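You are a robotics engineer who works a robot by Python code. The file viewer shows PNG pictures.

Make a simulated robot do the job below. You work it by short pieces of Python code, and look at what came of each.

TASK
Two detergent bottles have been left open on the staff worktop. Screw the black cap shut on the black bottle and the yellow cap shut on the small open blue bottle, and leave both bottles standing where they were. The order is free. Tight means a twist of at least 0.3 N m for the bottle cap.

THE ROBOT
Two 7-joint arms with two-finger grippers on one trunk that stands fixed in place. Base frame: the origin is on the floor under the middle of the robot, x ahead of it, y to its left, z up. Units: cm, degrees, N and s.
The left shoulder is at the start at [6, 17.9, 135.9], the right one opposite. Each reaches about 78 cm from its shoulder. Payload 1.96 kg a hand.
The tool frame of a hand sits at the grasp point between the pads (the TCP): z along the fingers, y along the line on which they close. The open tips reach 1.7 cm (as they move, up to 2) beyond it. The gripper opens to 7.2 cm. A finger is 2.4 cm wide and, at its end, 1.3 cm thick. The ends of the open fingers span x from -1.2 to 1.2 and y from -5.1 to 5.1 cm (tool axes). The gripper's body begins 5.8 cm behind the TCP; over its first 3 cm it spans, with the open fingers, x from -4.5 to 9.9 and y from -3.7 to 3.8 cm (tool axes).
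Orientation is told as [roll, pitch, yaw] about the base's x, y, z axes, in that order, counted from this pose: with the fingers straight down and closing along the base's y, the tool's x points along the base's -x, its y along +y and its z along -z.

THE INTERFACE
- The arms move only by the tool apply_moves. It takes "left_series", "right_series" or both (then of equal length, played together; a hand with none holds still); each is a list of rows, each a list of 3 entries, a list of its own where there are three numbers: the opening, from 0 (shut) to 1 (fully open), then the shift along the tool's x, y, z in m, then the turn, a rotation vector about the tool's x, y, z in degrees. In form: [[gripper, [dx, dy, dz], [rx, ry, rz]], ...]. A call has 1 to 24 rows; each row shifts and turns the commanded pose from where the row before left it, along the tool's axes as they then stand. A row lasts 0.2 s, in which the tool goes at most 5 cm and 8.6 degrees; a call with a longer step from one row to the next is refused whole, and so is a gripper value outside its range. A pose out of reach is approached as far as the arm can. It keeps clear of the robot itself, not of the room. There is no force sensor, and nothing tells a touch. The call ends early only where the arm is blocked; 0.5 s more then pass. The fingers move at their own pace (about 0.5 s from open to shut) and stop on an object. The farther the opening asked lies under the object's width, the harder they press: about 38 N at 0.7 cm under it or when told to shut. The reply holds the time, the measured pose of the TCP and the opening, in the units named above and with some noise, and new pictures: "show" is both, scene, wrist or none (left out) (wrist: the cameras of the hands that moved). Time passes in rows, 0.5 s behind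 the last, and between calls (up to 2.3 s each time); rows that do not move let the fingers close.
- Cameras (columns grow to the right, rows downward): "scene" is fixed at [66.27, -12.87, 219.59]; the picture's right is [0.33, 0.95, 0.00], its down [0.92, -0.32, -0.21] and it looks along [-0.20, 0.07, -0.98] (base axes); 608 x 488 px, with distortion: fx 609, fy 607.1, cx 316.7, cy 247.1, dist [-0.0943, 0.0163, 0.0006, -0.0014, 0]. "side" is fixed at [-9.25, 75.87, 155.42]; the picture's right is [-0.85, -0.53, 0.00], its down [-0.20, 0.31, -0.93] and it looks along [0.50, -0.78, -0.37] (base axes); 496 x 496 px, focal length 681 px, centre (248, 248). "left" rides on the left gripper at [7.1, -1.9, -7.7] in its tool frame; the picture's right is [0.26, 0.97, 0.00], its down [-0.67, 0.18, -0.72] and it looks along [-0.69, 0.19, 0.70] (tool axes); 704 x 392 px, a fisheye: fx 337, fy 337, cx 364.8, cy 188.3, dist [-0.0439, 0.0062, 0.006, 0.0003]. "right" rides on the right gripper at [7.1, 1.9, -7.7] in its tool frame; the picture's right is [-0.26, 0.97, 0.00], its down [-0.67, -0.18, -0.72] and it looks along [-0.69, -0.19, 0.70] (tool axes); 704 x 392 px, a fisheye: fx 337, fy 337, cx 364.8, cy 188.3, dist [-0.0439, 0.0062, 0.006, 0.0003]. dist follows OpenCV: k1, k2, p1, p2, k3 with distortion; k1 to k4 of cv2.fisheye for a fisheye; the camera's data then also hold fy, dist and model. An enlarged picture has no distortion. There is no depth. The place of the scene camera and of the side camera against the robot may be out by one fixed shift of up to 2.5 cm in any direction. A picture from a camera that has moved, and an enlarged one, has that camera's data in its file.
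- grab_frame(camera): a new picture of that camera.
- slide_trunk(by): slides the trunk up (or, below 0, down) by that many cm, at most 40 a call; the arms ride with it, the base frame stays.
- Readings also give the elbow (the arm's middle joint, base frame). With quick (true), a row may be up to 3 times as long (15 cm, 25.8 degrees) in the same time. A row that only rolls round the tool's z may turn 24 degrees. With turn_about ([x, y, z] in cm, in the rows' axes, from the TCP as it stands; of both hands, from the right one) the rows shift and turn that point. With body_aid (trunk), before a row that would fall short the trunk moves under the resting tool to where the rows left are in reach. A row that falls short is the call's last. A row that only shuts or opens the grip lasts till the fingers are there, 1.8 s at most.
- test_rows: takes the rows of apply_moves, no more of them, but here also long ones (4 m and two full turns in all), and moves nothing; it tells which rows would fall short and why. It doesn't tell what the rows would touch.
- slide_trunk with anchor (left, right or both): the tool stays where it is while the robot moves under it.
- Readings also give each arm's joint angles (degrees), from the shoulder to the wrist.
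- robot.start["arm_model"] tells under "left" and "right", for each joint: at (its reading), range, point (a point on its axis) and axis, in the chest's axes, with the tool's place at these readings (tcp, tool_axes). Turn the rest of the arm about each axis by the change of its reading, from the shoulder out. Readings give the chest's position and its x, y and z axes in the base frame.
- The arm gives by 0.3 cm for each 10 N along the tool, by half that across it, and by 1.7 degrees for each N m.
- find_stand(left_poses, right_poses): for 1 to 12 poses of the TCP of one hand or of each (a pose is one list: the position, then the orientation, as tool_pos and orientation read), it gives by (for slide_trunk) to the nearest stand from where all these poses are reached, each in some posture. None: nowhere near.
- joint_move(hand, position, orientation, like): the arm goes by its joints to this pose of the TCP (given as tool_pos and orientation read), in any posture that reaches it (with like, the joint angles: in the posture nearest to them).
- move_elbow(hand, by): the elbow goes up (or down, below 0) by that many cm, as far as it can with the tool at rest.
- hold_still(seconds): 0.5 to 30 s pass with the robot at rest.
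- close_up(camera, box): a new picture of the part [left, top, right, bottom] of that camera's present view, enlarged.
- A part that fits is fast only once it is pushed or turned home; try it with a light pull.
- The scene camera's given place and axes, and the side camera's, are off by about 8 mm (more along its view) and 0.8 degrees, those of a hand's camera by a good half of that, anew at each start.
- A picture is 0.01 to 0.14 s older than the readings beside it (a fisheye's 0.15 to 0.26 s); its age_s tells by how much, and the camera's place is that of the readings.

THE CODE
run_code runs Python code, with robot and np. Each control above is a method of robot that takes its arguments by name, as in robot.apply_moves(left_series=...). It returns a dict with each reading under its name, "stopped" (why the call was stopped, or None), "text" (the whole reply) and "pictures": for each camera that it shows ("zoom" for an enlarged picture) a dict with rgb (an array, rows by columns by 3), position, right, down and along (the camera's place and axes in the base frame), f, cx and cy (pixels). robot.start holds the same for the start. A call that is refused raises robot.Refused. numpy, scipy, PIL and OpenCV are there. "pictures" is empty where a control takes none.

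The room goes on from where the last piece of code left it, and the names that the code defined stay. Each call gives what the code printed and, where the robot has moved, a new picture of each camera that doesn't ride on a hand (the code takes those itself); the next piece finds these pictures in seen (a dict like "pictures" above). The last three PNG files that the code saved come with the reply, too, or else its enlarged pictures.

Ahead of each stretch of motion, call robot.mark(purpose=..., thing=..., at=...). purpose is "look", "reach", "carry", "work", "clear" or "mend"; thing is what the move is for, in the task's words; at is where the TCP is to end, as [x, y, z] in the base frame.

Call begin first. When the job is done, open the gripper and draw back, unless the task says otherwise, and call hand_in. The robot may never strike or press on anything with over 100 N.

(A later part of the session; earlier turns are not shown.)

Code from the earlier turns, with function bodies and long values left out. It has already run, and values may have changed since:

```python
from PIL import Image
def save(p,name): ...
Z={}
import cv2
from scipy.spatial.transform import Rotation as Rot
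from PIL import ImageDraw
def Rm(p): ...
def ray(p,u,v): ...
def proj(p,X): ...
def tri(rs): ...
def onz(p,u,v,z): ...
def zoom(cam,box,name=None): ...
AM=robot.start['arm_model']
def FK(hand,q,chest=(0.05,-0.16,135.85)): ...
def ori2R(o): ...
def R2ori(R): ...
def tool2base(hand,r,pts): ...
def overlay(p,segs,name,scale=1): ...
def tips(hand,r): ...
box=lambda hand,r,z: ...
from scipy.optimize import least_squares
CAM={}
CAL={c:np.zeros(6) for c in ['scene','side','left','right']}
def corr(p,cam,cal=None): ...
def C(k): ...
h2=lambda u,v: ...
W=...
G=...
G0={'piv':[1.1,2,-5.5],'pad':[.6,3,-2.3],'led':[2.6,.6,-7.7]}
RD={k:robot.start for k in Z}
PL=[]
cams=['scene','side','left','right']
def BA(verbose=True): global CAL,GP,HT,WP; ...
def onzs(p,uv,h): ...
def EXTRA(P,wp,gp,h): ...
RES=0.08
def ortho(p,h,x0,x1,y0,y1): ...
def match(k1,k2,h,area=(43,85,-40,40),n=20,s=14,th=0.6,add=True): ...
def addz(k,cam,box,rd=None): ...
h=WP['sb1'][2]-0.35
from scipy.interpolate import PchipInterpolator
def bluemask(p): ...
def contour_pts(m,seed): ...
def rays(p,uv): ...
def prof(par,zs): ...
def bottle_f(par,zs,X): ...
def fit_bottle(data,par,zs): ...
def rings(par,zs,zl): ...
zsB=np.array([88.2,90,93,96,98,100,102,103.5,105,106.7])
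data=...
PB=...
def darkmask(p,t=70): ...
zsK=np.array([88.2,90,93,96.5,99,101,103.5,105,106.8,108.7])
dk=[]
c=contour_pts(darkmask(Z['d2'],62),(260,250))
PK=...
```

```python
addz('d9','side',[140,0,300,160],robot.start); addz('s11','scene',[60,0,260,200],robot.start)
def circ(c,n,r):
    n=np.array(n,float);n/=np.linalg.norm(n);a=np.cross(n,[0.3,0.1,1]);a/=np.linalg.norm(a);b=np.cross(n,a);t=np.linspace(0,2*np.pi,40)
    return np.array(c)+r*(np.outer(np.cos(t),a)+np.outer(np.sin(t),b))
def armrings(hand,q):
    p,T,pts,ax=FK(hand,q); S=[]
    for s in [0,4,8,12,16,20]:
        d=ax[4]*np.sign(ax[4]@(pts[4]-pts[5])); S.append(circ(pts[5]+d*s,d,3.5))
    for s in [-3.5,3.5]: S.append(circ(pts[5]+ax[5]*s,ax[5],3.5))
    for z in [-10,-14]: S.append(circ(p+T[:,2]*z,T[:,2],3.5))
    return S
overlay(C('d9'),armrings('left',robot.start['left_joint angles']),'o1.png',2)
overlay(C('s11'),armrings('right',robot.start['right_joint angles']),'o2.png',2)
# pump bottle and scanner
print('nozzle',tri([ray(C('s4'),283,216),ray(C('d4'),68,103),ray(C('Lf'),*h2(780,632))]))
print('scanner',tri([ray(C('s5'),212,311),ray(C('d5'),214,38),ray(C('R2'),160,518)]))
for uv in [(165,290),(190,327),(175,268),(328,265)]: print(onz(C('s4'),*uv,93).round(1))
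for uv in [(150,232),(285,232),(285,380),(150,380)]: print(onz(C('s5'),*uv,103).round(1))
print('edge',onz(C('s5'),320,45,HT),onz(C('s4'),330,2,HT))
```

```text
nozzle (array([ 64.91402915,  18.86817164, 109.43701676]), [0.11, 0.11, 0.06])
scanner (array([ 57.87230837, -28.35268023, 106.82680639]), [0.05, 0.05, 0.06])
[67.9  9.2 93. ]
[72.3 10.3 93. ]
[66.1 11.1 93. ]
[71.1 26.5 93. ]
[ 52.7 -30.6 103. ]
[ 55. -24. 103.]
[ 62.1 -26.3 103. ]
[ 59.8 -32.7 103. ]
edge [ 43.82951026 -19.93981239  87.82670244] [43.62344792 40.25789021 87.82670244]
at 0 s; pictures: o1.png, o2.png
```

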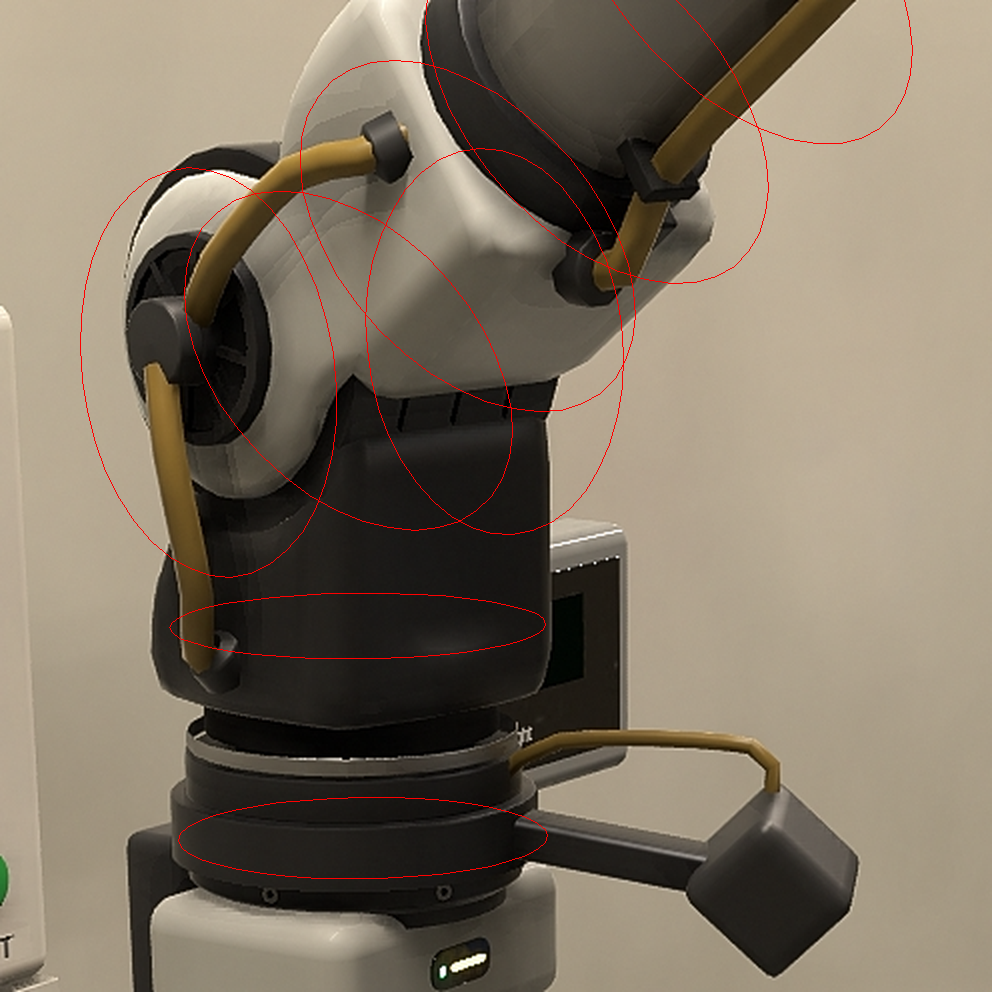

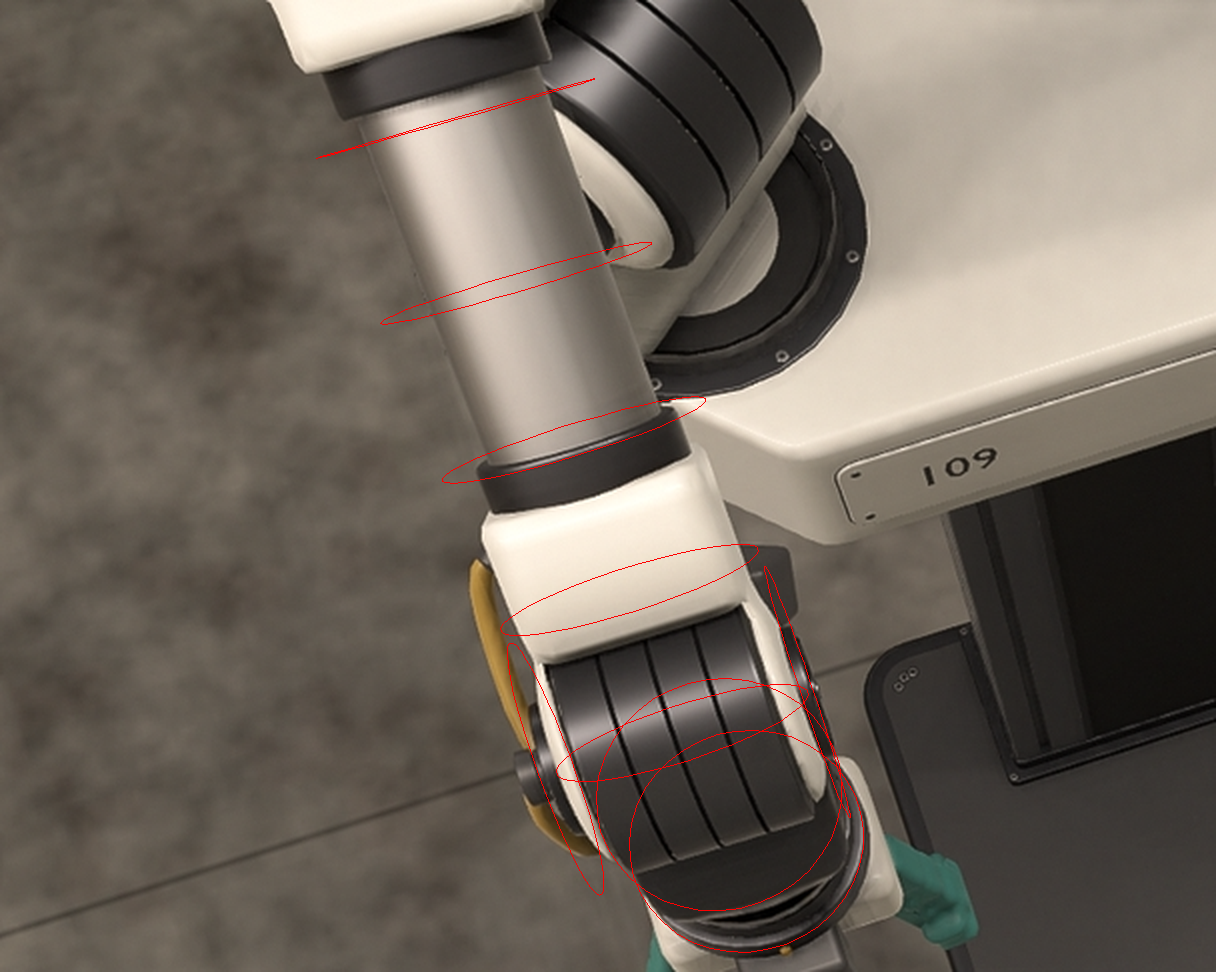

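```python
def holdR(head,th):
    # fingers point along heading, th degrees down; camera (+x) underneath
    h,t=np.radians([head,th]); z=np.array([np.cos(h)*np.cos(t),np.sin(h)*np.cos(t),-np.sin(t)])
    y=np.array([-np.sin(h),np.cos(h),0]); return np.c_[np.cross(y,z),y,z]
def IK(hand,p,R,zs,q0,wq=1e-3,swiv=None):
    lo,hi=np.array(AM[hand]['range']).T; q0=np.clip(np.array(q0,float),lo+1.01,hi-1.01)
    def r(q):
        P,T,pts,_=FK(hand,q,(0.05,-0.16,zs)); e=np.r_[P-p,Rot.from_matrix(R.T@T).as_rotvec()*20,wq*(q-q0)]
        if swiv is not None: e=np.r_[e,0.02*(swivel(pts)-swiv)]
        return e
    s=least_squares(r,q0,bounds=(lo+1,hi-1),xtol=1e-6,ftol=1e-6); return s.x,np.linalg.norm(s.fun[:6])
def swivel(pts):
    a=pts[5]-pts[1];a/=np.linalg.norm(a); u=np.array([0,0,1.])-a*a[2];u/=np.linalg.norm(u); l=np.cross(u,a); e=pts[3]-pts[1]
    return np.degrees(np.arctan2(e@l,e@u))
def hand_spheres(hand,w=7.2):
    S=[]; sy=-1 if hand=='left' else 1
    for s in(1,-1):
        for t in np.linspace(0,1,7):
            y=2.6+(w/2+0.75-2.6)*t; z=-5.5+6.6*t
            for x in((-0.55,0.55) if t>0.8 else (0,)): S.append((x,s*y,z,0.75 if t>0.8 else 0.95))
    nf=len(S)
    for x in(-1.8,0,1.8):
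        for y in(-2.9,-1,1,2.9):
            for z in(-7.5,-8.6): S.append((x,y,z,0.95))
    for y in(-1,0,1):
        for z in(-6.7,-8,-9.5): S.append((-3.8,y,z,0.8))
    for z in(-10.5,-12): S.append((0,0,z,3.6))
    S+=[(0,0,-14.5,4.0),(0,0,-18.8,4.3),(8.0,sy*2.15,-8.6,2.2),(5,sy*1.3,-10,0.8),(6.5,sy*1.7,-11.5,0.6)]
    return np.array(S),nf
def arm_spheres(hand,q,zs,w=7.2):
    P,T,pts,ax=FK(hand,q,(0.05,-0.16,zs)); H,nf=hand_spheres(hand,w)
    S=list(np.c_[H[:,:3]@T.T+P,H[:,3]]); d=pts[4]-pts[5]; d/=np.linalg.norm(d)
    for s,r in[(3,4.3),(5,4.2),(8,3.1),(10,3),(12,3),(14,3),(16,3),(18,3),(20,3.1),(24,4.3),(28,4.5)]: S.append(np.r_[pts[5]+d*s,r])
    S.append(np.r_[pts[3],5])
    return np.array(S),nf
def bottle_cloud(par,zs,top,capr=None,captop=None):
    X=np.concatenate(rings(par,zs,np.arange(zs[0],zs[-1],0.5)))
    for z in np.arange(zs[-1],top+0.01,0.4): X=np.r_[X,circ([par[0],par[1],z],[0,0,1],1.6)]
    X=np.r_[X,circ([par[0],par[1],top],[0,0,1],1.6),circ([par[0],par[1],zs[-1]+.4],[0,0,1],2.1)]
    if capr:
        for z in np.arange(captop-3.2,captop+.01,0.4): X=np.r_[X,circ([par[0],par[1],z],[0,0,1],capr)]
    return X
def boxcloud(c,half,yaw):
    g=[np.linspace(-h,h,max(2,int(2*h/0.8)+1)) for h in half]; X=np.stack(np.meshgrid(*g),-1).reshape(-1,3)
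    X=X[(np.abs(np.abs(X)-half)<1e-6).any(1)]
    return X@Rot.from_euler('z',yaw,degrees=True).as_matrix().T+c
from scipy.spatial import cKDTree
def cyl(x,y,z0,z1,r): return np.concatenate([circ([x,y,z],[0,0,1],r) for z in np.linspace(z0,z1,8)]+[circ([x,y,z1],[0,0,1],r/2)])
OB={'blue':bottle_cloud(PB,zsB,108.95),'black':bottle_cloud(PK,zsK,110.92),
 'pump':np.r_[boxcloud([69.8,17.8,96.5],[3.6,8.8,8.7],88-90+0),boxcloud([68.5,20,108],[4.5,2.3,4],15)],
 'scanner':np.r_[boxcloud([57.5,-28.4,104.2],[4,3.6,2.7],-19),boxcloud([60,-29,95],[2.4,2.2,7],-19)],
 'ycap':cyl(49.86,-3.01,87.8,90.7,1.8),'bcap':cyl(49.83,-16.95,87.8,91.16,1.95)}
KD={k:cKDTree(v) for k,v in OB.items()}
def clear(S,k,kd=None): return float(((kd or KD[k]).query(S[:,:3])[0]-S[:,3]).min())
def ctable(S): 
    dx=np.maximum(43.7-S[:,0],0); dz=np.maximum(S[:,2]-HT,0); return float((np.hypot(dx,dz)-S[:,3]).min())
K0=np.array([65.96,-13.0]); HK=101.4-180
qL=np.array(robot.start['left_joint angles']); qR=np.array(robot.start['right_joint angles'])
for th in[30,35,40]:
  for dl in[0,6,12]:
    for zs in[119,124]:
        R=holdR(HK+dl,th); s=2.0; z0=100.5
        p=np.r_[K0-s*np.array([np.cos(np.radians(HK)),np.sin(np.radians(HK))]),z0]
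        out=[]
        for sw in[0,45]:
            q,e=IK('left',p,R,zs,[0,70,0,40,-70,50,70],swiv=sw); S,nf=arm_spheres('left',q,zs)
            out.append((round(e,2),round(clear(S,'blue'),1)))
        wr=p-18.8*R[:,2]
        print(th,dl,zs,'d',np.linalg.norm(wr-[5.9,17.7,zs]).round(1),out,'black',round(clear(S[nf:],'black'),1),'pump',round(clear(S,'pump'),1),q.round())
```

```text
30 0 119 d 58.6 [(np.float64(0.0), 2.0), (np.float64(0.0), 1.8)] black 1.3 pump 2.9 [  -5.   91.   44.   21. -162.  -55.   91.]
30 0 124 d 59.6 [(np.float64(0.67), 2.0), (np.float64(0.67), 1.9)] black 1.6 pump 3.5 [  -8.   99.   44.   14. -160.  -55.   87.]
30 6 119 d 57.1 [(np.float64(0.0), 2.9), (np.float64(0.0), 2.6)] black 1.3 pump 4.1 [   2.   84.   44.   41. -159.  -41.   90.]
30 6 124 d 58.1 [(np.float64(0.0), 2.9), (np.float64(0.0), 2.6)] black 1.3 pump 4.1 [  -2.   92.   43.   30. -157.  -43.   86.]
30 12 119 d 55.7 [(np.float64(0.0), 2.1), (np.float64(0.0), 1.8)] black 1.3 pump 5.5 [   4.   80.   45.   50. -156.  -30.   90.]
30 12 124 d 56.7 [(np.float64(0.0), 2.2), (np.float64(0.0), 2.0)] black 1.3 pump 5.5 [   2.   88.   43.   43. -153.  -32.   84.]
35 0 119 d 58.8 [(np.float64(0.04), 2.4), (np.float64(0.04), 2.3)] black 1.0 pump 4.3 [  -8.   91.   39.   16. -163.  -58.   96.]
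35 0 124 d 59.6 [(np.float64(0.7), 3.1), (np.float64(0.7), 3.1)] black 1.3 pump 4.7 [ -15.   95.  -10.   14. -109.  -59.   87.]
35 6 119 d 57.3 [(np.float64(0.0), 3.8), (np.float64(0.01), 3.5)] black 1.0 pump 5.3 [  -1.   82.   41.   38. -163.  -42.   97.]
35 6 124 d 58.2 [(np.float64(0.0), 3.8), (np.float64(0.01), 3.6)] black 1.0 pump 5.3 [  -4.   91.   41.   28. -163.  -44.   93.]
35 12 119 d 56.0 [(np.float64(0.0), 3.2), (np.float64(0.01), 2.9)] black 1.0 pump 6.4 [   2.   78.   42.   48. -163.  -32.   99.]
35 12 124 d 56.9 [(np.float64(0.0), 3.3), (np.float64(0.0), 3.0)] black 1.0 pump 6.4 [   0.   86.   42.   42. -163.  -32.   95.]
40 0 119 d 59.0 [(np.float64(0.58), 4.3), (np.float64(0.43), 3.7)] black 0.8 pump 5.9 [ -5.  87.  46.  24.   3.  54. -78.]
40 0 124 d 59.8 [(np.float64(0.82), 4.1), (np.float64(0.82), 4.1)] black 1.0 pump 6.1 [ -17.   94.  -18.   14. -108.  -59.   91.]
40 6 119 d 57.7 [(np.float64(0.0), 4.8), (np.float64(0.0), 4.2)] black 0.7 pump 6.5 [ -2.  83.  45.  35.   3.  45. -74.]
40 6 124 d 58.5 [(np.float64(0.0), 4.8), (np.float64(0.0), 4.3)] black 0.7 pump 6.5 [ -6.  92.  44.  24.   5.  47. -78.]
40 12 119 d 56.5 [(np.float64(0.0), 4.3), (np.float64(0.0), 3.9)] black 0.6 pump 7.5 [  1.  79.  46.  45.   0.  35. -67.]
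40 12 124 d 57.3 [(np.float64(0.0), 4.5), (np.float64(0.0), 4.1)] black 0.6 pump 7.5 [ -1.  87.  44.  39.   4.  35. -73.]
at 0 s; pictures: none, as the robot has not moved
```

```python
from scipy.spatial.transform import Slerp
from scipy.interpolate import CubicSpline
def downR(yaw): return ori2R([0,0,yaw])
def ease(n,a=0.25):
    t=(np.arange(n)+.5)/n; v=np.minimum(1,np.minimum(t,1-t)/a+0.15); s=np.cumsum(v); return s/s[-1]
def path(way,n,a=0.25):
    # way: list of (p,R,g) incl. start; smooth curve through them
    P=np.array([w[0] for w in way],float); Rs=Rot.from_matrix([w[1] for w in way]); g=np.array([w[2] for w in way],float)
    L=[max(np.linalg.norm(P[i+1]-P[i])/4,np.degrees((Rs[i].inv()*Rs[i+1]).magnitude())/8,1e-3) for i in range(len(P)-1)]
    u=np.r_[0,np.cumsum(L)]; u/=u[-1]; s=np.clip(ease(n,a),0,1)
    pp=PchipInterpolator(u,P)(s) if len(P)>2 else P[0]+np.outer(s,P[1]-P[0])
    rr=Slerp(u,Rs)(s).as_matrix(); gg=np.interp(s,u,g)
    return [(pp[i],rr[i],float(gg[i])) for i in range(n)]
def torows(start,poses):
    p,R=start[0],start[1]; rows=[]
    for P,T,g in poses:
        rows.append([float(np.clip(g,0,1)),(R.T@(P-p)/100).tolist(),np.degrees(Rot.from_matrix(R.T@T).as_rotvec()).tolist()]); p,R=P,T
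    return rows
def maxstep(rows): return round(max(np.linalg.norm(r[1]) for r in rows)*100,2),round(max(np.linalg.norm(r[2]) for r in rows),2)
def check(hand,poses,zs,q,names,swiv=None,w=None,verbose=False):
    out={k:99 for k in names+['table']}; emax=0; SS=[]
    zsl=np.broadcast_to(zs,len(poses))
    for (P,T,g),z in zip(poses,zsl):
        q,e=IK(hand,P,T,z,q,swiv=swiv); emax=max(emax,e); S,nf=arm_spheres(hand,q,z,w or max(g*7.2,3.5)); SS.append(S)
        for k in names: out[k]=min(out[k],round(clear(S,k),1))
        out['table']=min(out['table'],round(ctable(S),1))
        if verbose: print(P.round(1),q.round(),round(e,2))
    print(hand,'err',round(emax,2),out,'q',q.round(),'swiv',round(swivel(FK(hand,q)[2]))); return q,SS
def armarm(SA,SB): return round(min((np.linalg.norm(a[:,None,:3]-b[None,:,:3],axis=2)-a[:,None,3]-b[None,:,3]).min() for a,b in zip(SA,SB)),1)
rs=[robot.grab_frame(camera='side') for i in range(3)]
print(rs[0].keys()); print(rs[0]['text'])
CMD={'left':(np.array([38.5,11.3,127.88]),downR(0),1.),'right':(np.array([34.0,-21.45,128.42]),downR(0),1.)}
uK=np.array([np.cos(np.radians(HK)),np.sin(np.radians(HK))])
RK=holdR(HK+6,37); pK=np.r_[K0-1.9*np.array([np.cos(np.radians(HK+6)),np.sin(np.radians(HK+6))]),100.3]
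preK=pK-7*RK[:,2]; DZ=16
up=np.array([0,0,1.])
pl=path([CMD['left'],(preK+DZ*up,RK,1.)],15)
pr=path([CMD['right'],(np.array([49.83,-16.95,96.5+DZ]),downR(45),1.)],15)
print(maxstep(torows(CMD['left'],pl)),maxstep(torows(CMD['right'],pr)))
al=['blue','black','pump','scanner']
q1,SA=check('left',pl,135.85,qL,al,verbose=True); q2,SB=check('right',pr,135.85,qR,al); print(armarm(SA,SB))
print(robot.test_rows(left_series=torows(CMD['left'],pl),right_series=torows(CMD['right'],pr))['text'])
zz=np.linspace(0,DZ,6)
for sw in [0,45,70]:
    qa,_=check('left',[(preK+(DZ-d)*up,RK,1.) for d in zz],135.85-zz,q1,al,swiv=sw)
    qa,_=check('left',path([(preK,RK,1),(pK,RK,1)],5),135.85-DZ,qa,al,swiv=sw)
qb,_=check('right',[(np.array([49.83,-16.95,96.5+DZ-d]),downR(45),1.) for d in zz],135.85-zz,q2,al)
```

```text
dict_keys(['stopped', 'text', 'taken', 'pictures'])
taken
(np.float64(2.55), np.float64(7.13)) (np.float64(1.86), np.float64(3.66))
[ 39.1  10.9 127.7] [ -9.   6.   2. 121.   0.  52.  10.] 0.0
[ 40.2  10.1 127.4] [ -9.   7.   3. 120.   2.  50.   6.] 0.0
[ 41.9   9.  126.9] [ -8.  10.   4. 118.   4.  46.   0.] 0.0
[ 43.9   7.6 126.3] [ -7.  13.   6. 116.   8.  41.  -8.] 0.0
[ 46.    6.2 125.7] [ -5.  16.   8. 113.  12.  37. -16.] 0.0
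[ 48.    4.8 125.1] [ -1.  20.  12. 111.  16.  34. -26.] 0.0
[ 50.1   3.4 124.5] [  2.  24.  16. 107.  19.  31. -35.] 0.0
[ 52.1   2.  123.9] [  6.  30.  21. 103.  22.  29. -44.] 0.0
[ 54.2   0.6 123.3] [ 10.  35.  26.  98.  23.  28. -53.] 0.0
[ 56.2  -0.8 122.7] [ 12.  42.  30.  93.  23.  27. -61.] 0.0
[ 58.3  -2.2 122.1] [ 14.  49.  34.  86.  23.  29. -69.] 0.0
[ 60.3  -3.6 121.5] [ 14.  56.  37.  77.  22.  31. -76.] 0.0
[ 62.   -4.7 121. ] [ 12.  63.  39.  69.  21.  35. -81.] 0.0
[ 63.1  -5.5 120.7] [ 11.  67.  40.  62.  20.  38. -84.] 0.0
[ 63.7  -5.9 120.5] [ 10.  70.  40.  59.  20.  40. -86.] 0.0
left err 0.0 {'blue': 10.7, 'black': 10.0, 'pump': 13.3, 'scanner': 20.1, 'table': 29.3} q [ 10.  70.  40.  59.  20.  40. -86.] swiv 37
right err 0.0 {'blue': 17.3, 'black': 11.7, 'pump': 29.3, 'scanner': 5.3, 'table': 22.8} q [-19.  46. -23.  96.  24.  42. -60.] swiv 16
7.9
every row is in reach
left err 0.0 {'blue': 4.2, 'black': 2.4, 'pump': 6.3, 'scanner': 15.4, 'table': 13.3} q [ -10.   63.    0.   59.   66.   51. -103.] swiv 0
left err 0.0 {'blue': 4.1, 'black': 0.1, 'pump': 5.8, 'scanner': 11.0, 'table': 9.1} q [-15.  78.   0.  37.  62.  50. -94.] swiv 0
left err 0.0 {'blue': 4.2, 'black': 2.4, 'pump': 6.3, 'scanner': 15.4, 'table': 13.3} q [ 13.  72.  48.  59.   9.  39. -81.] swiv 45
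left err 0.0 {'blue': 3.6, 'black': 0.1, 'pump': 5.8, 'scanner': 11.0, 'table': 9.1} q [ -1.  84.  45.  37.   8.  42. -79.] swiv 45
left err 0.0 {'blue': 4.2, 'black': 2.4, 'pump': 6.3, 'scanner': 15.4, 'table': 13.3} q [ 20.  83.  71.  59. -27.  41. -63.] swiv 70
left err 0.0 {'blue': 2.8, 'black': 0.1, 'pump': 5.8, 'scanner': 11.0, 'table': 9.1} q [  4.  91.  69.  37. -23.  43. -69.] swiv 70
right err 0.0 {'blue': 15.5, 'black': 9.3, 'pump': 25.9, 'scanner': 3.3, 'table': 6.8} q [-19.  46. -23.  96.  24.  42. -60.] swiv 16
at 0 s; pictures: scene, side
```

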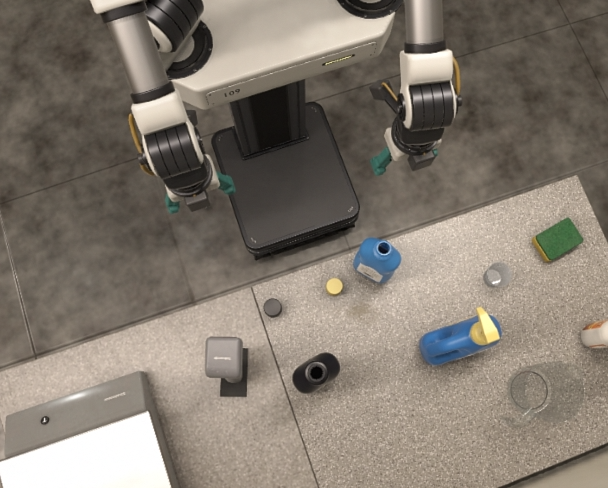

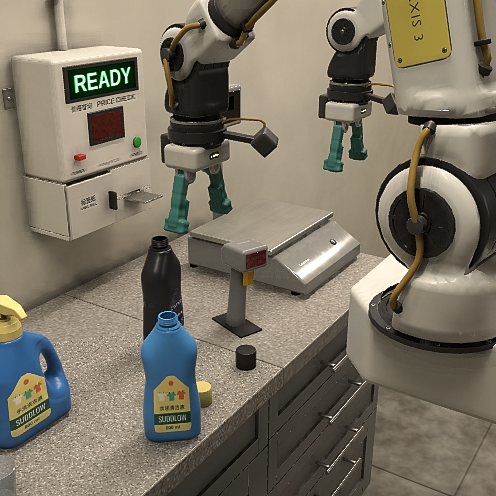

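```python
pl2=path([(preK+DZ*up,RK,1),(pK+DZ*up,RK,1)],5)
t=robot.test_rows(left_series=torows(CMD['left'],pl+pl2)); print(t['text'])
LAST=robot.start
def report(r):
    for h in ['left','right']:
        if h+'_tool_pos' not in r: continue
        p=np.array(r[h+'_tool_pos']); R=ori2R(r[h+'_orientation'])
        print(h,p,r[h+'_orientation'],'w',r[h+'_grip_width'],'dp',(p-CMD[h][0]).round(2),'dr',np.degrees(Rot.from_matrix(R@CMD[h][1].T).as_rotvec()).round(2),'q',r[h+'_joint angles'],'elb',r[h+'_elbow'])
    print('t',r['time'],'chest',r['chest position'],'stopped',r['stopped'])
def go(left=None,right=None,show='none'):
    global LAST
    kw={}
    if left: kw['left_series']=torows(CMD['left'],left)
    if right: kw['right_series']=torows(CMD['right'],right)
    r=robot.apply_moves(show=show,**kw); LAST=r
    if left: CMD['left']=left[-1]
    if right: CMD['right']=right[-1]
    report(r)
    if r['stopped']: print(r['text'])
    return r
if 'every row is in reach' in t['text']:
    robot.mark(purpose='reach',thing='black bottle (left hand) and black cap (right hand)',at=pK.round(1).tolist())
    r=go(pl,pr); print(r['text'])
    La=robot.grab_frame(camera='left')['pictures']['left']; save(La,'L.png')
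    Ra=robot.grab_frame(camera='right')['pictures']['right']; save(Ra,'R.png')
```

```text
every row is in reach
left [ 63.76  -5.68 120.65] [-0.3, -52.8, -72.3] w 7.21 dp [0.04 0.17 0.14] dr [0.14 0.23 0.06] q [10.0, 67.9, 39.0, 60.6, 22.2, 39.4, -87.3] elb [32.12, 20.31, 143.74]
right [ 49.83 -16.8  112.59] [0.0, 0.0, 45.0] w 7.19 dp [0.   0.15 0.09] dr [0. 0. 0.] q [-21.4, 46.0, -25.3, 97.6, 26.9, 42.4, -62.2] elb [26.42, -11.68, 152.5]
t 4.3 chest [0.32, -0.07, 135.93] stopped None
time: 4.3
left_tool_pos: [63.76, -5.68, 120.65]
left_orientation: [-0.3, -52.8, -72.3]
left_grip_width: 7.21
left_joint angles: [10.0, 67.9, 39.0, 60.6, 22.2, 39.4, -87.3]
left_elbow: [32.12, 20.31, 143.74]
right_tool_pos: [49.83, -16.8, 112.59]
right_orientation: [0.0, 0.0, 45.0]
right_grip_width: 7.19
right_joint angles: [-21.4, 46.0, -25.3, 97.6, 26.9, 42.4, -62.2]
right_elbow: [26.42, -11.68, 152.5]
left joints allow a turn about the tool's z of: [110.0, -270.0]
right joints allow a turn about the tool's z of: [250.0, -160.0]
trunk travel left (down, up): [-90.4, 8.6]
chest position: [0.32, -0.07, 135.93]
chest axes: [[1.0, 0.0, -0.0027], [0.0, 1.0, 0.0], [0.0027, 0.0, 1.0]]
at 4 s; pictures: scene, side, L.png, R.png
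```

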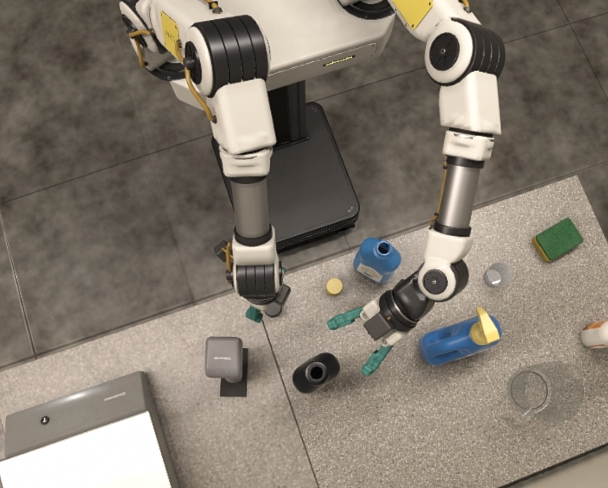

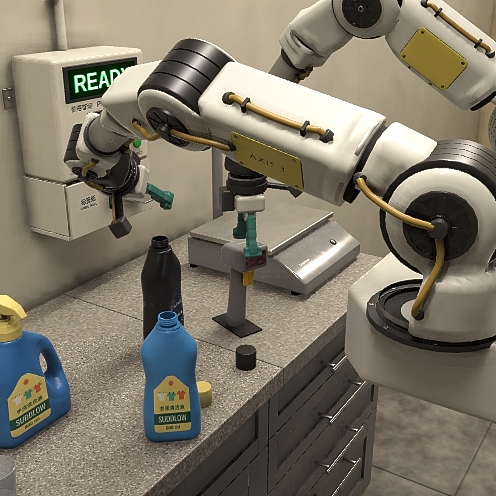

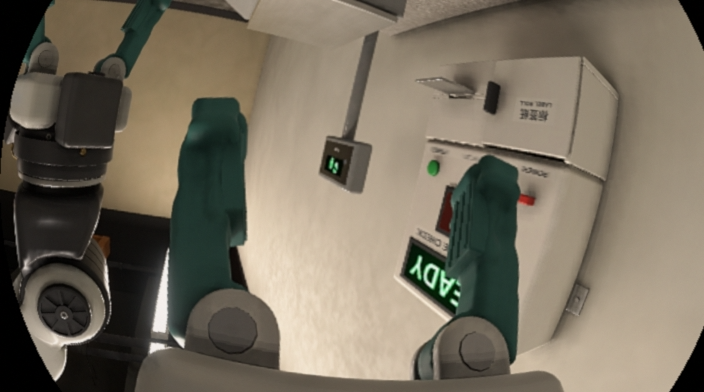

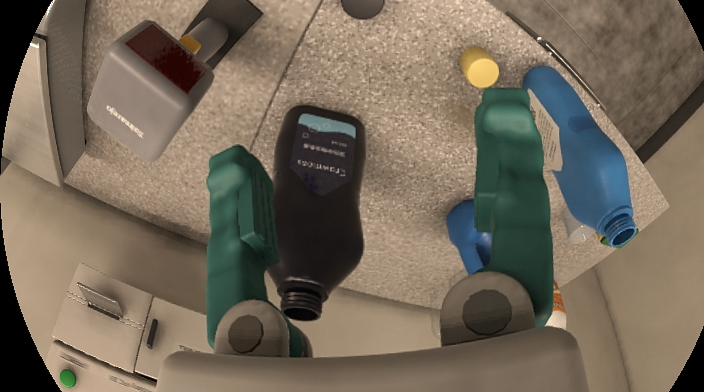

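```python
r1=LAST
addz('R4','right',[250,220,360,330],r1); addz('R5','right',[570,180,670,270],r1); addz('R6','right',[330,0,520,130],r1); addz('R7','right',[360,100,480,300],r1); addz('R8','right',[170,0,380,130],r1)
addz('s12','scene',[320,280,440,385],r1); addz('d10','side',[90,140,290,290],r1)
def circ_ov(k,name,scale=1,extra=[]):
    overlay(C(k),[circ(WP['black'],up,1.6),circ(WP['blue'],up,1.55),circ(WP['bcap'],up,1.9),circ(WP['ycap'],up,1.75)]+extra,name,scale)
def ov(k,segs,scale=1):
    p=C(k); im=Image.fromarray(p['rgb'])
    if scale!=1: im=im.resize((int(im.width*scale),int(im.height*scale)),Image.LANCZOS)
    d=ImageDraw.Draw(im)
    for s in segs:
        s=np.atleast_2d(s)
        if (((s-p['position'])@np.array(p['along']))<0.5).any(): continue
        uv=(proj(p,s)+0.5)*scale-0.5
        if len(uv)==1: d.ellipse([uv[0,0]-3,uv[0,1]-3,uv[0,0]+3,uv[0,1]+3],outline='red')
        else: d.line([tuple(x) for x in uv],fill='red',width=1)
    return im
def hcat(ims,name):
    o=Image.new('RGB',(sum(i.width for i in ims),max(i.height for i in ims))); x=0
    for i in ims: o.paste(i,(x,0)); x+=i.width
    o.save(name)
def stdsegs(): return [circ(WP['black'],up,1.6),circ(WP['blue'],up,1.55),circ(WP['bcap'],up,1.9),circ(WP['ycap'],up,1.75)]
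hcat([ov('R4',stdsegs()),ov('R5',stdsegs())],'o1.png')
hcat([ov('R6',stdsegs()),ov('R8',stdsegs())],'o2.png')
gp=lambda hand,r:[tool2base(hand,r,GP[n]*[sx,sy,1]) for n in['piv','pad'] for sx in(1,-1) for sy in(1,-1)]
hcat([ov('s12',gp('left',r1)+tips('left',r1),1.5),ov('d10',gp('left',r1)+gp('right',r1)+tips('left',r1)+tips('right',r1),1.5)],'o3.png')
for a,b in [('s1','R6'),('s1','R8'),('s8','R7'),('s5','R8'),('L1','R6')]: match(a,b,HT,add=False)
```

```text
s1 R6 23 23 [ 0.02 -0.02] [0.01 0.01]
s1 R8 12 12 [ 0.01 -0.01] [0.   0.01]
s8 R7 31 31 [-0.03 -0.06] [0.01 0.01]
s5 R8 12 12 [-0.   -0.01] [0.   0.01]
L1 R6 24 24 [ 0.   -0.03] [0.02 0.01]
at 4 s; pictures: o1.png, o2.png, o3.png
```

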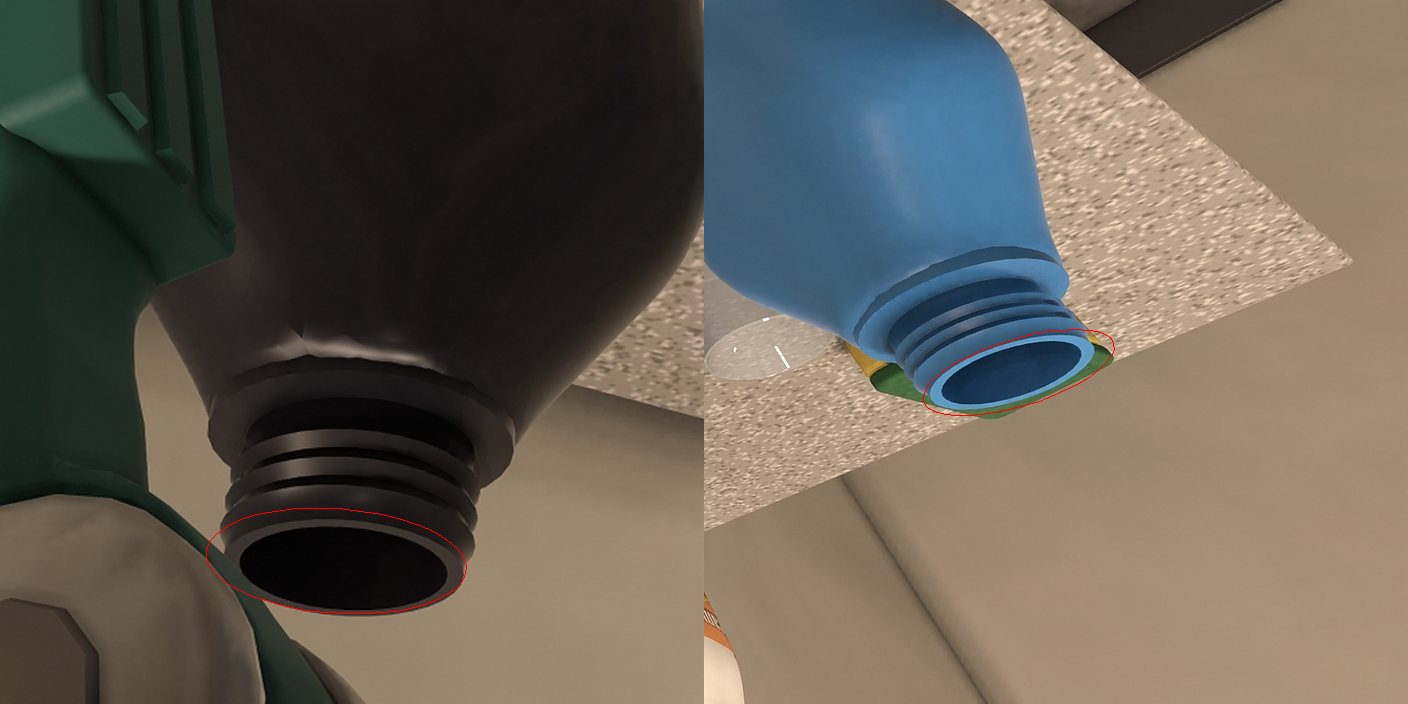

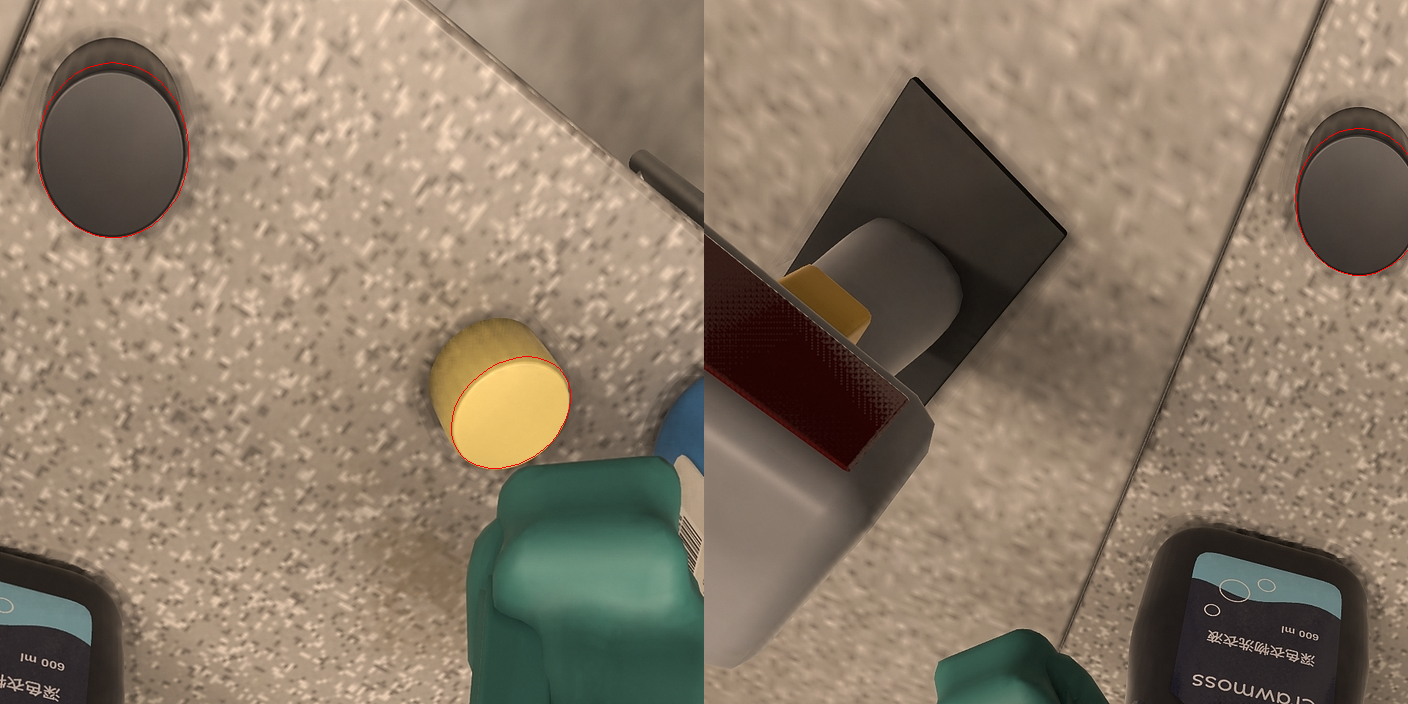

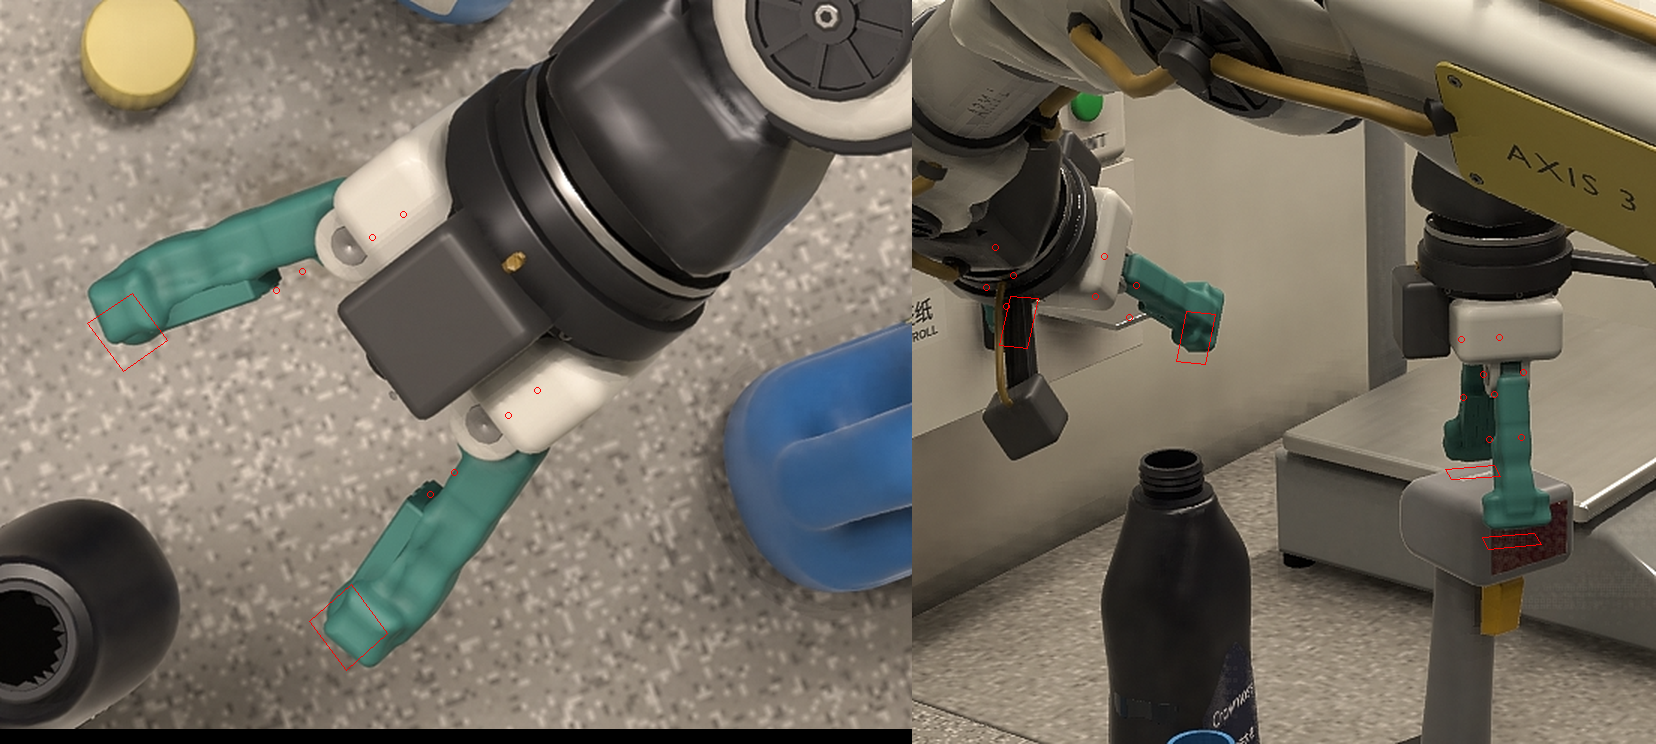

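```python
addz('L5','left',[10,0,170,160],r1); addz('d11','side',[215,190,290,265],r1); addz('s13','scene',[325,300,405,380],r1)
hcat([ov('L5',gp('right',r1)+tips('right',r1),1.4)],'o1.png')
hcat([ov('d11',gp('right',r1)+tips('right',r1),2)],'o2.png')
hcat([ov('s13',gp('left',r1)+tips('left',r1),2)],'o3.png')
```

```text
at 4 s; pictures: o1.png, o2.png, o3.png
```

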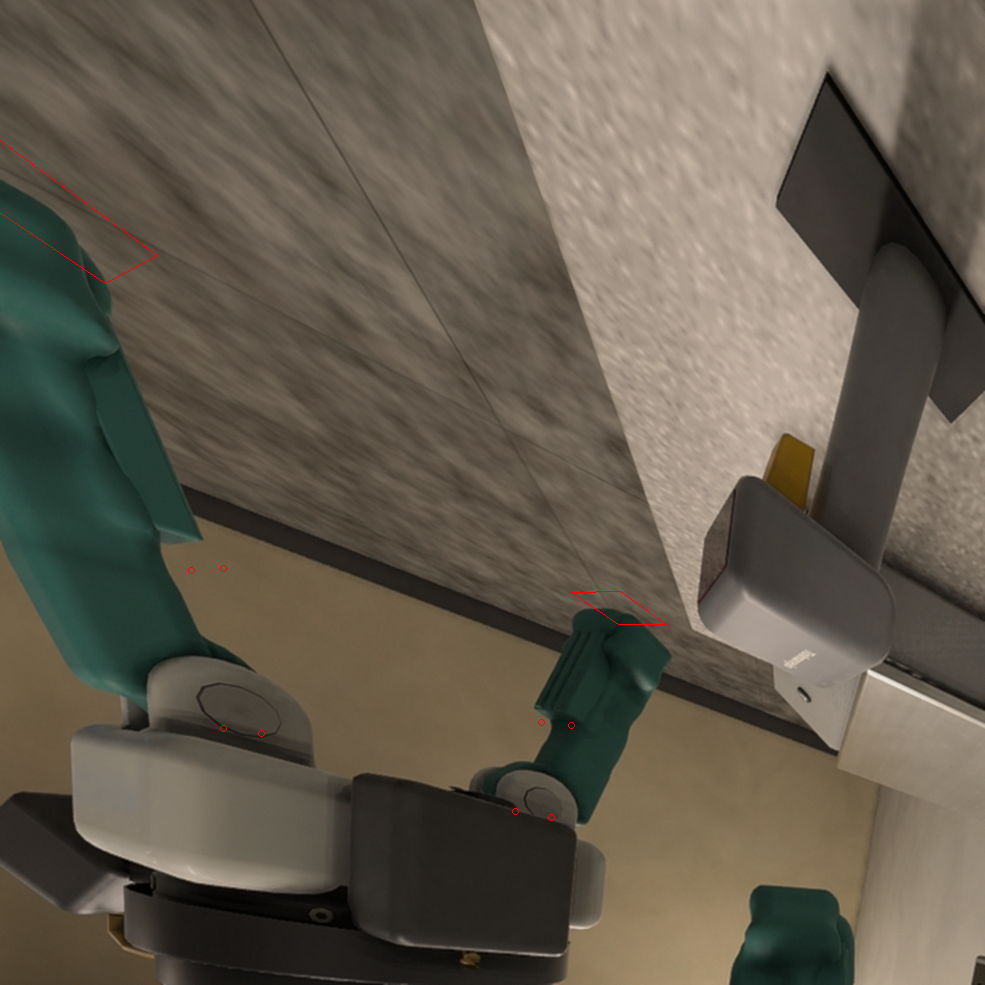

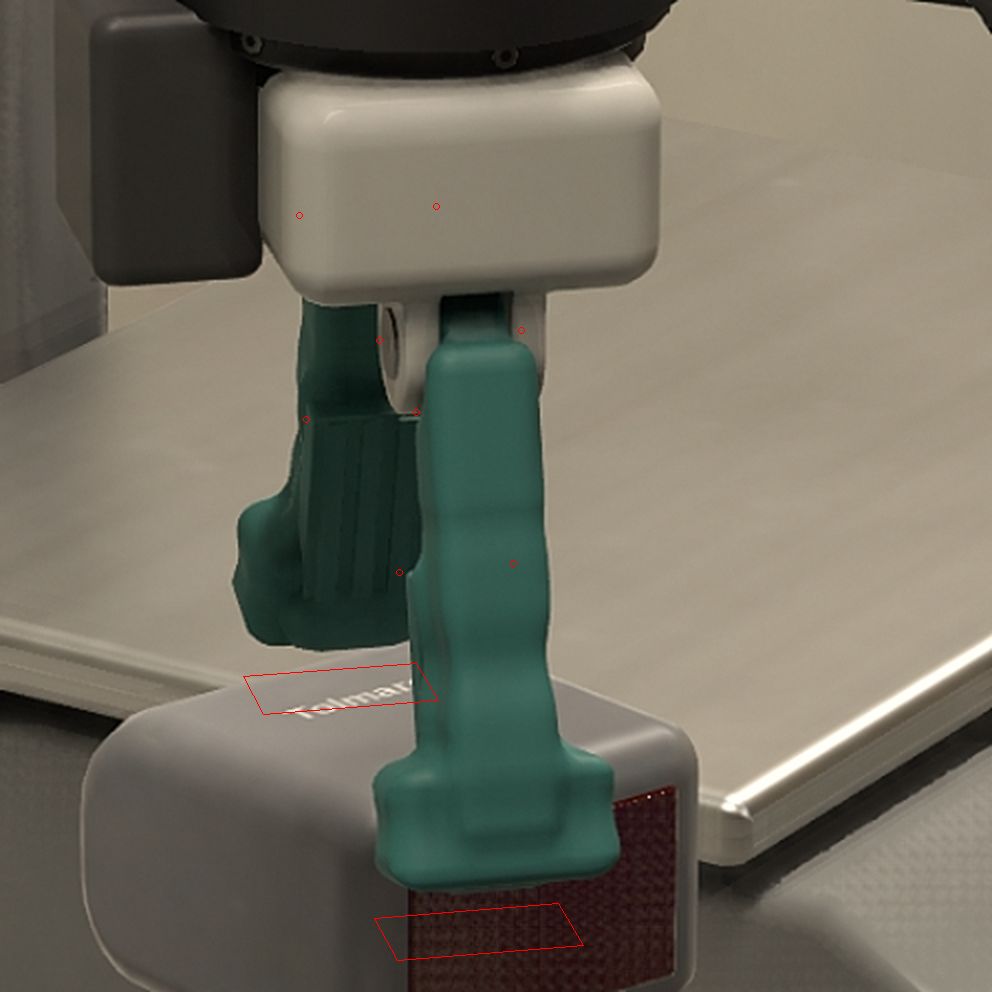

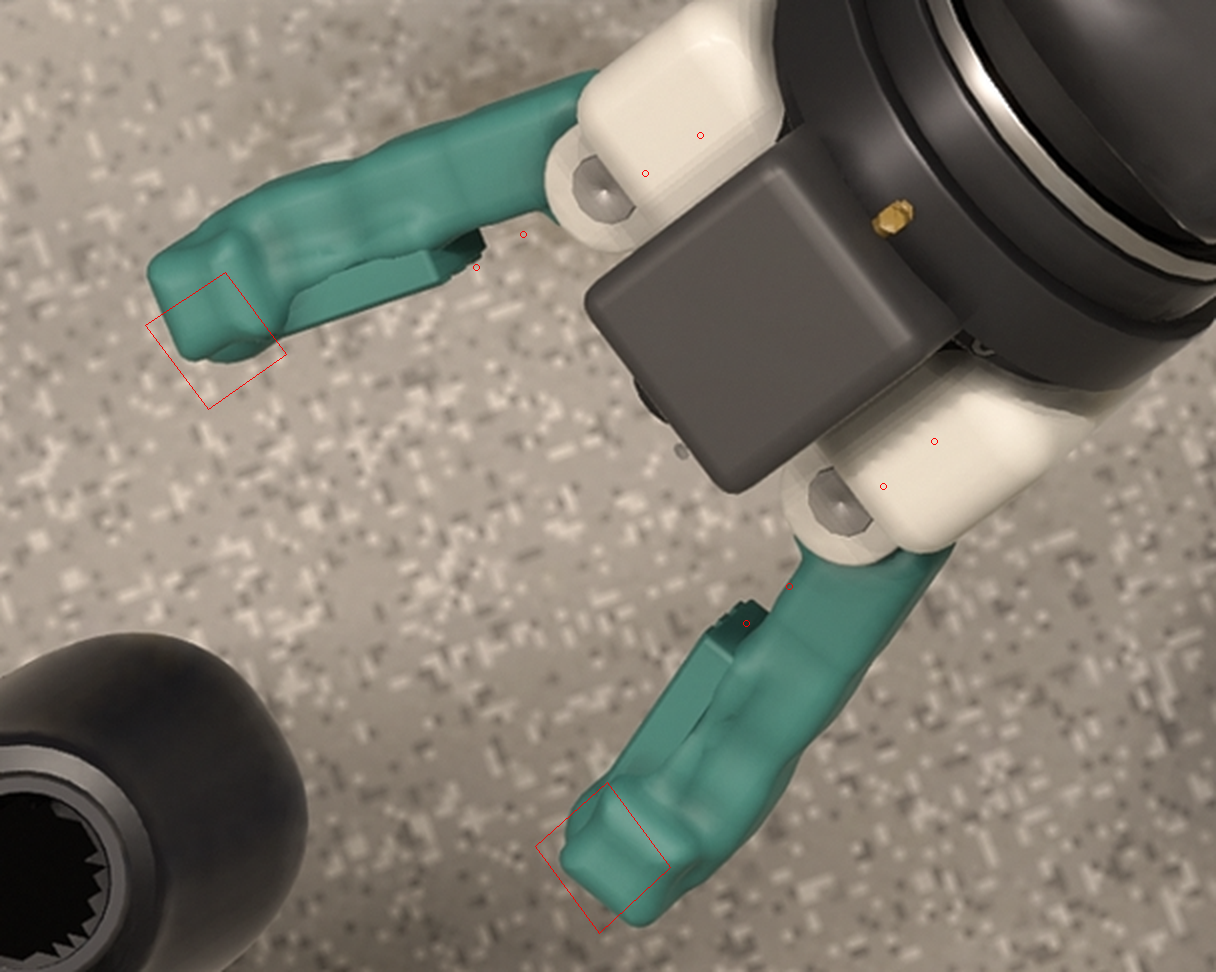

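```python
hs=lambda u,v,s:((u+.5)/s-.5,(v+.5)/s-.5)
G['piv']+=[('L5','right',-1,1,hs(238,709,1.4)),('L5','right',-1,-1,hs(544,803,1.4)),('s13','left',-1,-1,h2(604,192)),('s13','left',-1,1,h2(843,505)),('d11','right',-1,1,h2(392,343))]
G['pad']+=[('s13','left',-1,-1,h2(442,283)),('s13','left',-1,1,h2(706,632)),('d11','right',-1,-1,h2(311,421))]
W['black']['R4']=(344,567); W['blue']['R5']=(1011-704,372); W['bcap']['R6']=(113,153); W['ycap']['R6']=(511,414)
W['sb1']['R8']=(1066-704,235); W['sb3']['R8']=(915-704,79); W['sb1']['L5']=hs(826,73,1.4); W['sb3']['L5']=hs(777,204,1.4); W['sb4']['L5']=hs(950,421,1.4)
for a,b in [('s1','R6'),('s1','R8'),('s8','R7')]: match(a,b,HT)
BA()
```

```text
s1 R6 23 23 [ 0.02 -0.02] [0.01 0.01]
s1 R8 12 12 [ 0.01 -0.01] [0.   0.01]
s8 R7 31 31 [-0.03 -0.06] [0.01 0.01]
bcap s5 [-1.2 -1.6] 1.3
bcap d5 [ 0.6 -0.7] 1.3
bcap d3 [0.5 1.5] 1.3
bcap L1 [0.3 1. ] 1.2
bcap R2 [-0.5 -0.4] 1.3
bcap R6 [-0.4  1.6] 1.9
ycap s2 [ 0.1 -0.9] 1.7
ycap L1 [-0.2  0.1] 1.2
ycap R2 [ 0.1 -0.6] 1.3
ycap R6 [-1.   0.7] 1.8
blue s2 [-0.5 -0.6] 1.9
blue d2 [-0.5 -0.5] 1.7
blue L1 [ 1.9 -1.3] 1.5
blue R1 [-1.2  0.5] 1.1
blue R5 [0.2 1. ] 2.0
black s3 [-1.3 -2.1] 2.0
black d2 [-0.9 -1.4] 1.5
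black L2 [1.1 0.7] 1.3
black R4 [-2.3 -2.2] 3.8
sb1 s5 [-0.3 -0.7] 1.3
sb1 d5 [-2.2  2. ] 1.2
sb1 R2 [0.8 0.6] 1.3
sb1 L1 [-0.9 -0.9] 1.1
sb1 L2 [ 0.1 -0.7] 1.2
sb1 R8 [0.6 0.3] 1.6
sb1 L5 [0.3 0.6] 1.1
sb2 s5 [-1.4 -0.8] 1.3
sb2 d5 [-0.3  0.5] 1.2
sb2 L1 [0.4 0.5] 1.1
sb2 L2 [-0.1  0.4] 1.2
sb3 d5 [-1.3 -0.2] 1.2
sb3 R2 [ 1.  -0.2] 1.3
sb3 R8 [-2.2  0. ] 1.6
sb3 L5 [-0.5 -0.6] 1.1
sb4 s5 [ 0.1 -0.2] 1.3
sb4 R2 [ 0.1 -1.2] 1.2
sb4 L5 [0.5 0.7] 1.1
piv Lf [ 0.9 -1.8] 4.9
piv Lf [ 0.5 -2.1] 4.2
piv Rf [ 1.4 -1.9] 4.1
piv Rf [-1.6 -2.9] 4.9
piv d6 [ 0.4 -0.9] 2.6
piv d6 [-0.6  0.3] 2.5
piv d7 [0.5 1.6] 2.7
piv d7 [1.1 3.2] 2.6
piv L5 [-3.9  1.9] 1.9
piv L5 [-2.8  1.8] 1.9
piv s13 [ 2.8 -1.1] 3.1
piv s13 [ 1.4 -1.7] 3.1
piv d11 [-4.4 -1.5] 3.2
pad Lf [2.3 0.5] 4.0
pad Lf [ 1.1 -2.2] 3.6
pad Rf [-2.1  2.1] 3.9
pad Rf [ 5.  -1.7] 3.5
pad Lf [-3.   3.9] 3.6
pad Lf [-0.3 -0.1] 3.3
pad Rf [2.7 2.2] 3.5
pad Rf [ 0.3 -1.6] 3.2
pad d6 [ 0.3 -0.3] 2.5
pad d6 [-0.9  1.9] 2.5
pad d7 [1.1 0.6] 2.6
pad d7 [1.2 1.4] 2.6
pad s13 [ 0.7 -0.6] 3.0
pad s13 [2.4 2.7] 3.0
pad d11 [ 0.5 -1.4] 3.0
led d6 [ 0.1 -2. ] 2.6
led d7 [0.3 0.2] 2.7
led Rf [ 0.9 -1.8] 6.7
s1 L1 40 [-0.014  0.007] [0.01  0.005]
s1 R2 29 [-0.014 -0.004] [0.005 0.005]
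L1 R2 28 [-0.003 -0.003] [0.006 0.011]
s1 d3 28 [-0.008  0.002] [0.003 0.003]
s8 d4 34 [-0.011  0.002] [0.017 0.003]
s8 L4 31 [-0.008  0.003] [0.019 0.004]
s9 L3 40 [ 0.004 -0.008] [0.005 0.007]
s9 R3 40 [ 0.005 -0.01 ] [0.009 0.009]
s9 d8 12 [ 0.009 -0.001] [0.002 0.001]
s5 R2 27 [ 0.    -0.007] [0.006 0.006]
s5 L1 28 [0.001 0.002] [0.002 0.004]
s10 d4 33 [0.004 0.001] [0.003 0.002]
s10 L4 24 [0.009 0.   ] [0.002 0.004]
s8 R3 18 [0.008 0.02 ] [0.03  0.005]
L3 R3 40 [-0.003  0.005] [0.009 0.006]
s5 d5 32 [ 0.002 -0.008] [0.004 0.005]
s1 R6 23 [-0.004  0.002] [0.001 0.007]
s1 R8 12 [-0.006 -0.004] [0.001 0.003]
s8 R7 31 [0.008 0.007] [0.003 0.004]
scene [-1.5   0.64  0.13  0.25 -0.77 -0.04] [0.13 0.15 0.1  0.06 0.06 0.05]
side [0.69 0.08 0.41 0.19 0.39 0.35] [0.1  0.07 0.12 0.03 0.05 0.02]
left [ 0.41 -0.34  0.64  0.04 -0.11  0.25] [0.03 0.04 0.03 0.03 0.05 0.04]
right [-0.05  0.01  0.5   0.31 -0.2  -0.03] [0.03 0.04 0.03 0.03 0.04 0.04]
bcap [ 49.9  -16.97  90.51] [0.04 0.04 0.08]
ycap [49.9  -2.99 90.09] [0.04 0.04 0.1 ]
blue [ 48.48   6.52 108.33] [0.03 0.04 0.05]
black [ 66.06 -12.95 110.4 ] [0.05 0.04 0.06]
sb1 [ 56.27 -24.76  87.39] [0.04 0.05 0.08]
sb2 [ 65.87 -28.27  87.42] [0.07 0.07 0.11]
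sb3 [ 54.42 -29.99  87.42] [0.05 0.06 0.1 ]
sb4 [ 64.02 -33.49  87.46] [0.06 0.07 0.11]
piv [ 0.92  2.49 -5.14] [0.04 0.02 0.04]
pad [ 0.75  2.88 -2.19] [0.03 0.03 0.05]
led [ 2.44  0.64 -7.36] [0.09 0.07 0.05]
table 87.17 0.06 shift [-0.05 -1.19 -0.34] cost 48.250288006297616
at 4 s; pictures: none, as the robot has not moved
```

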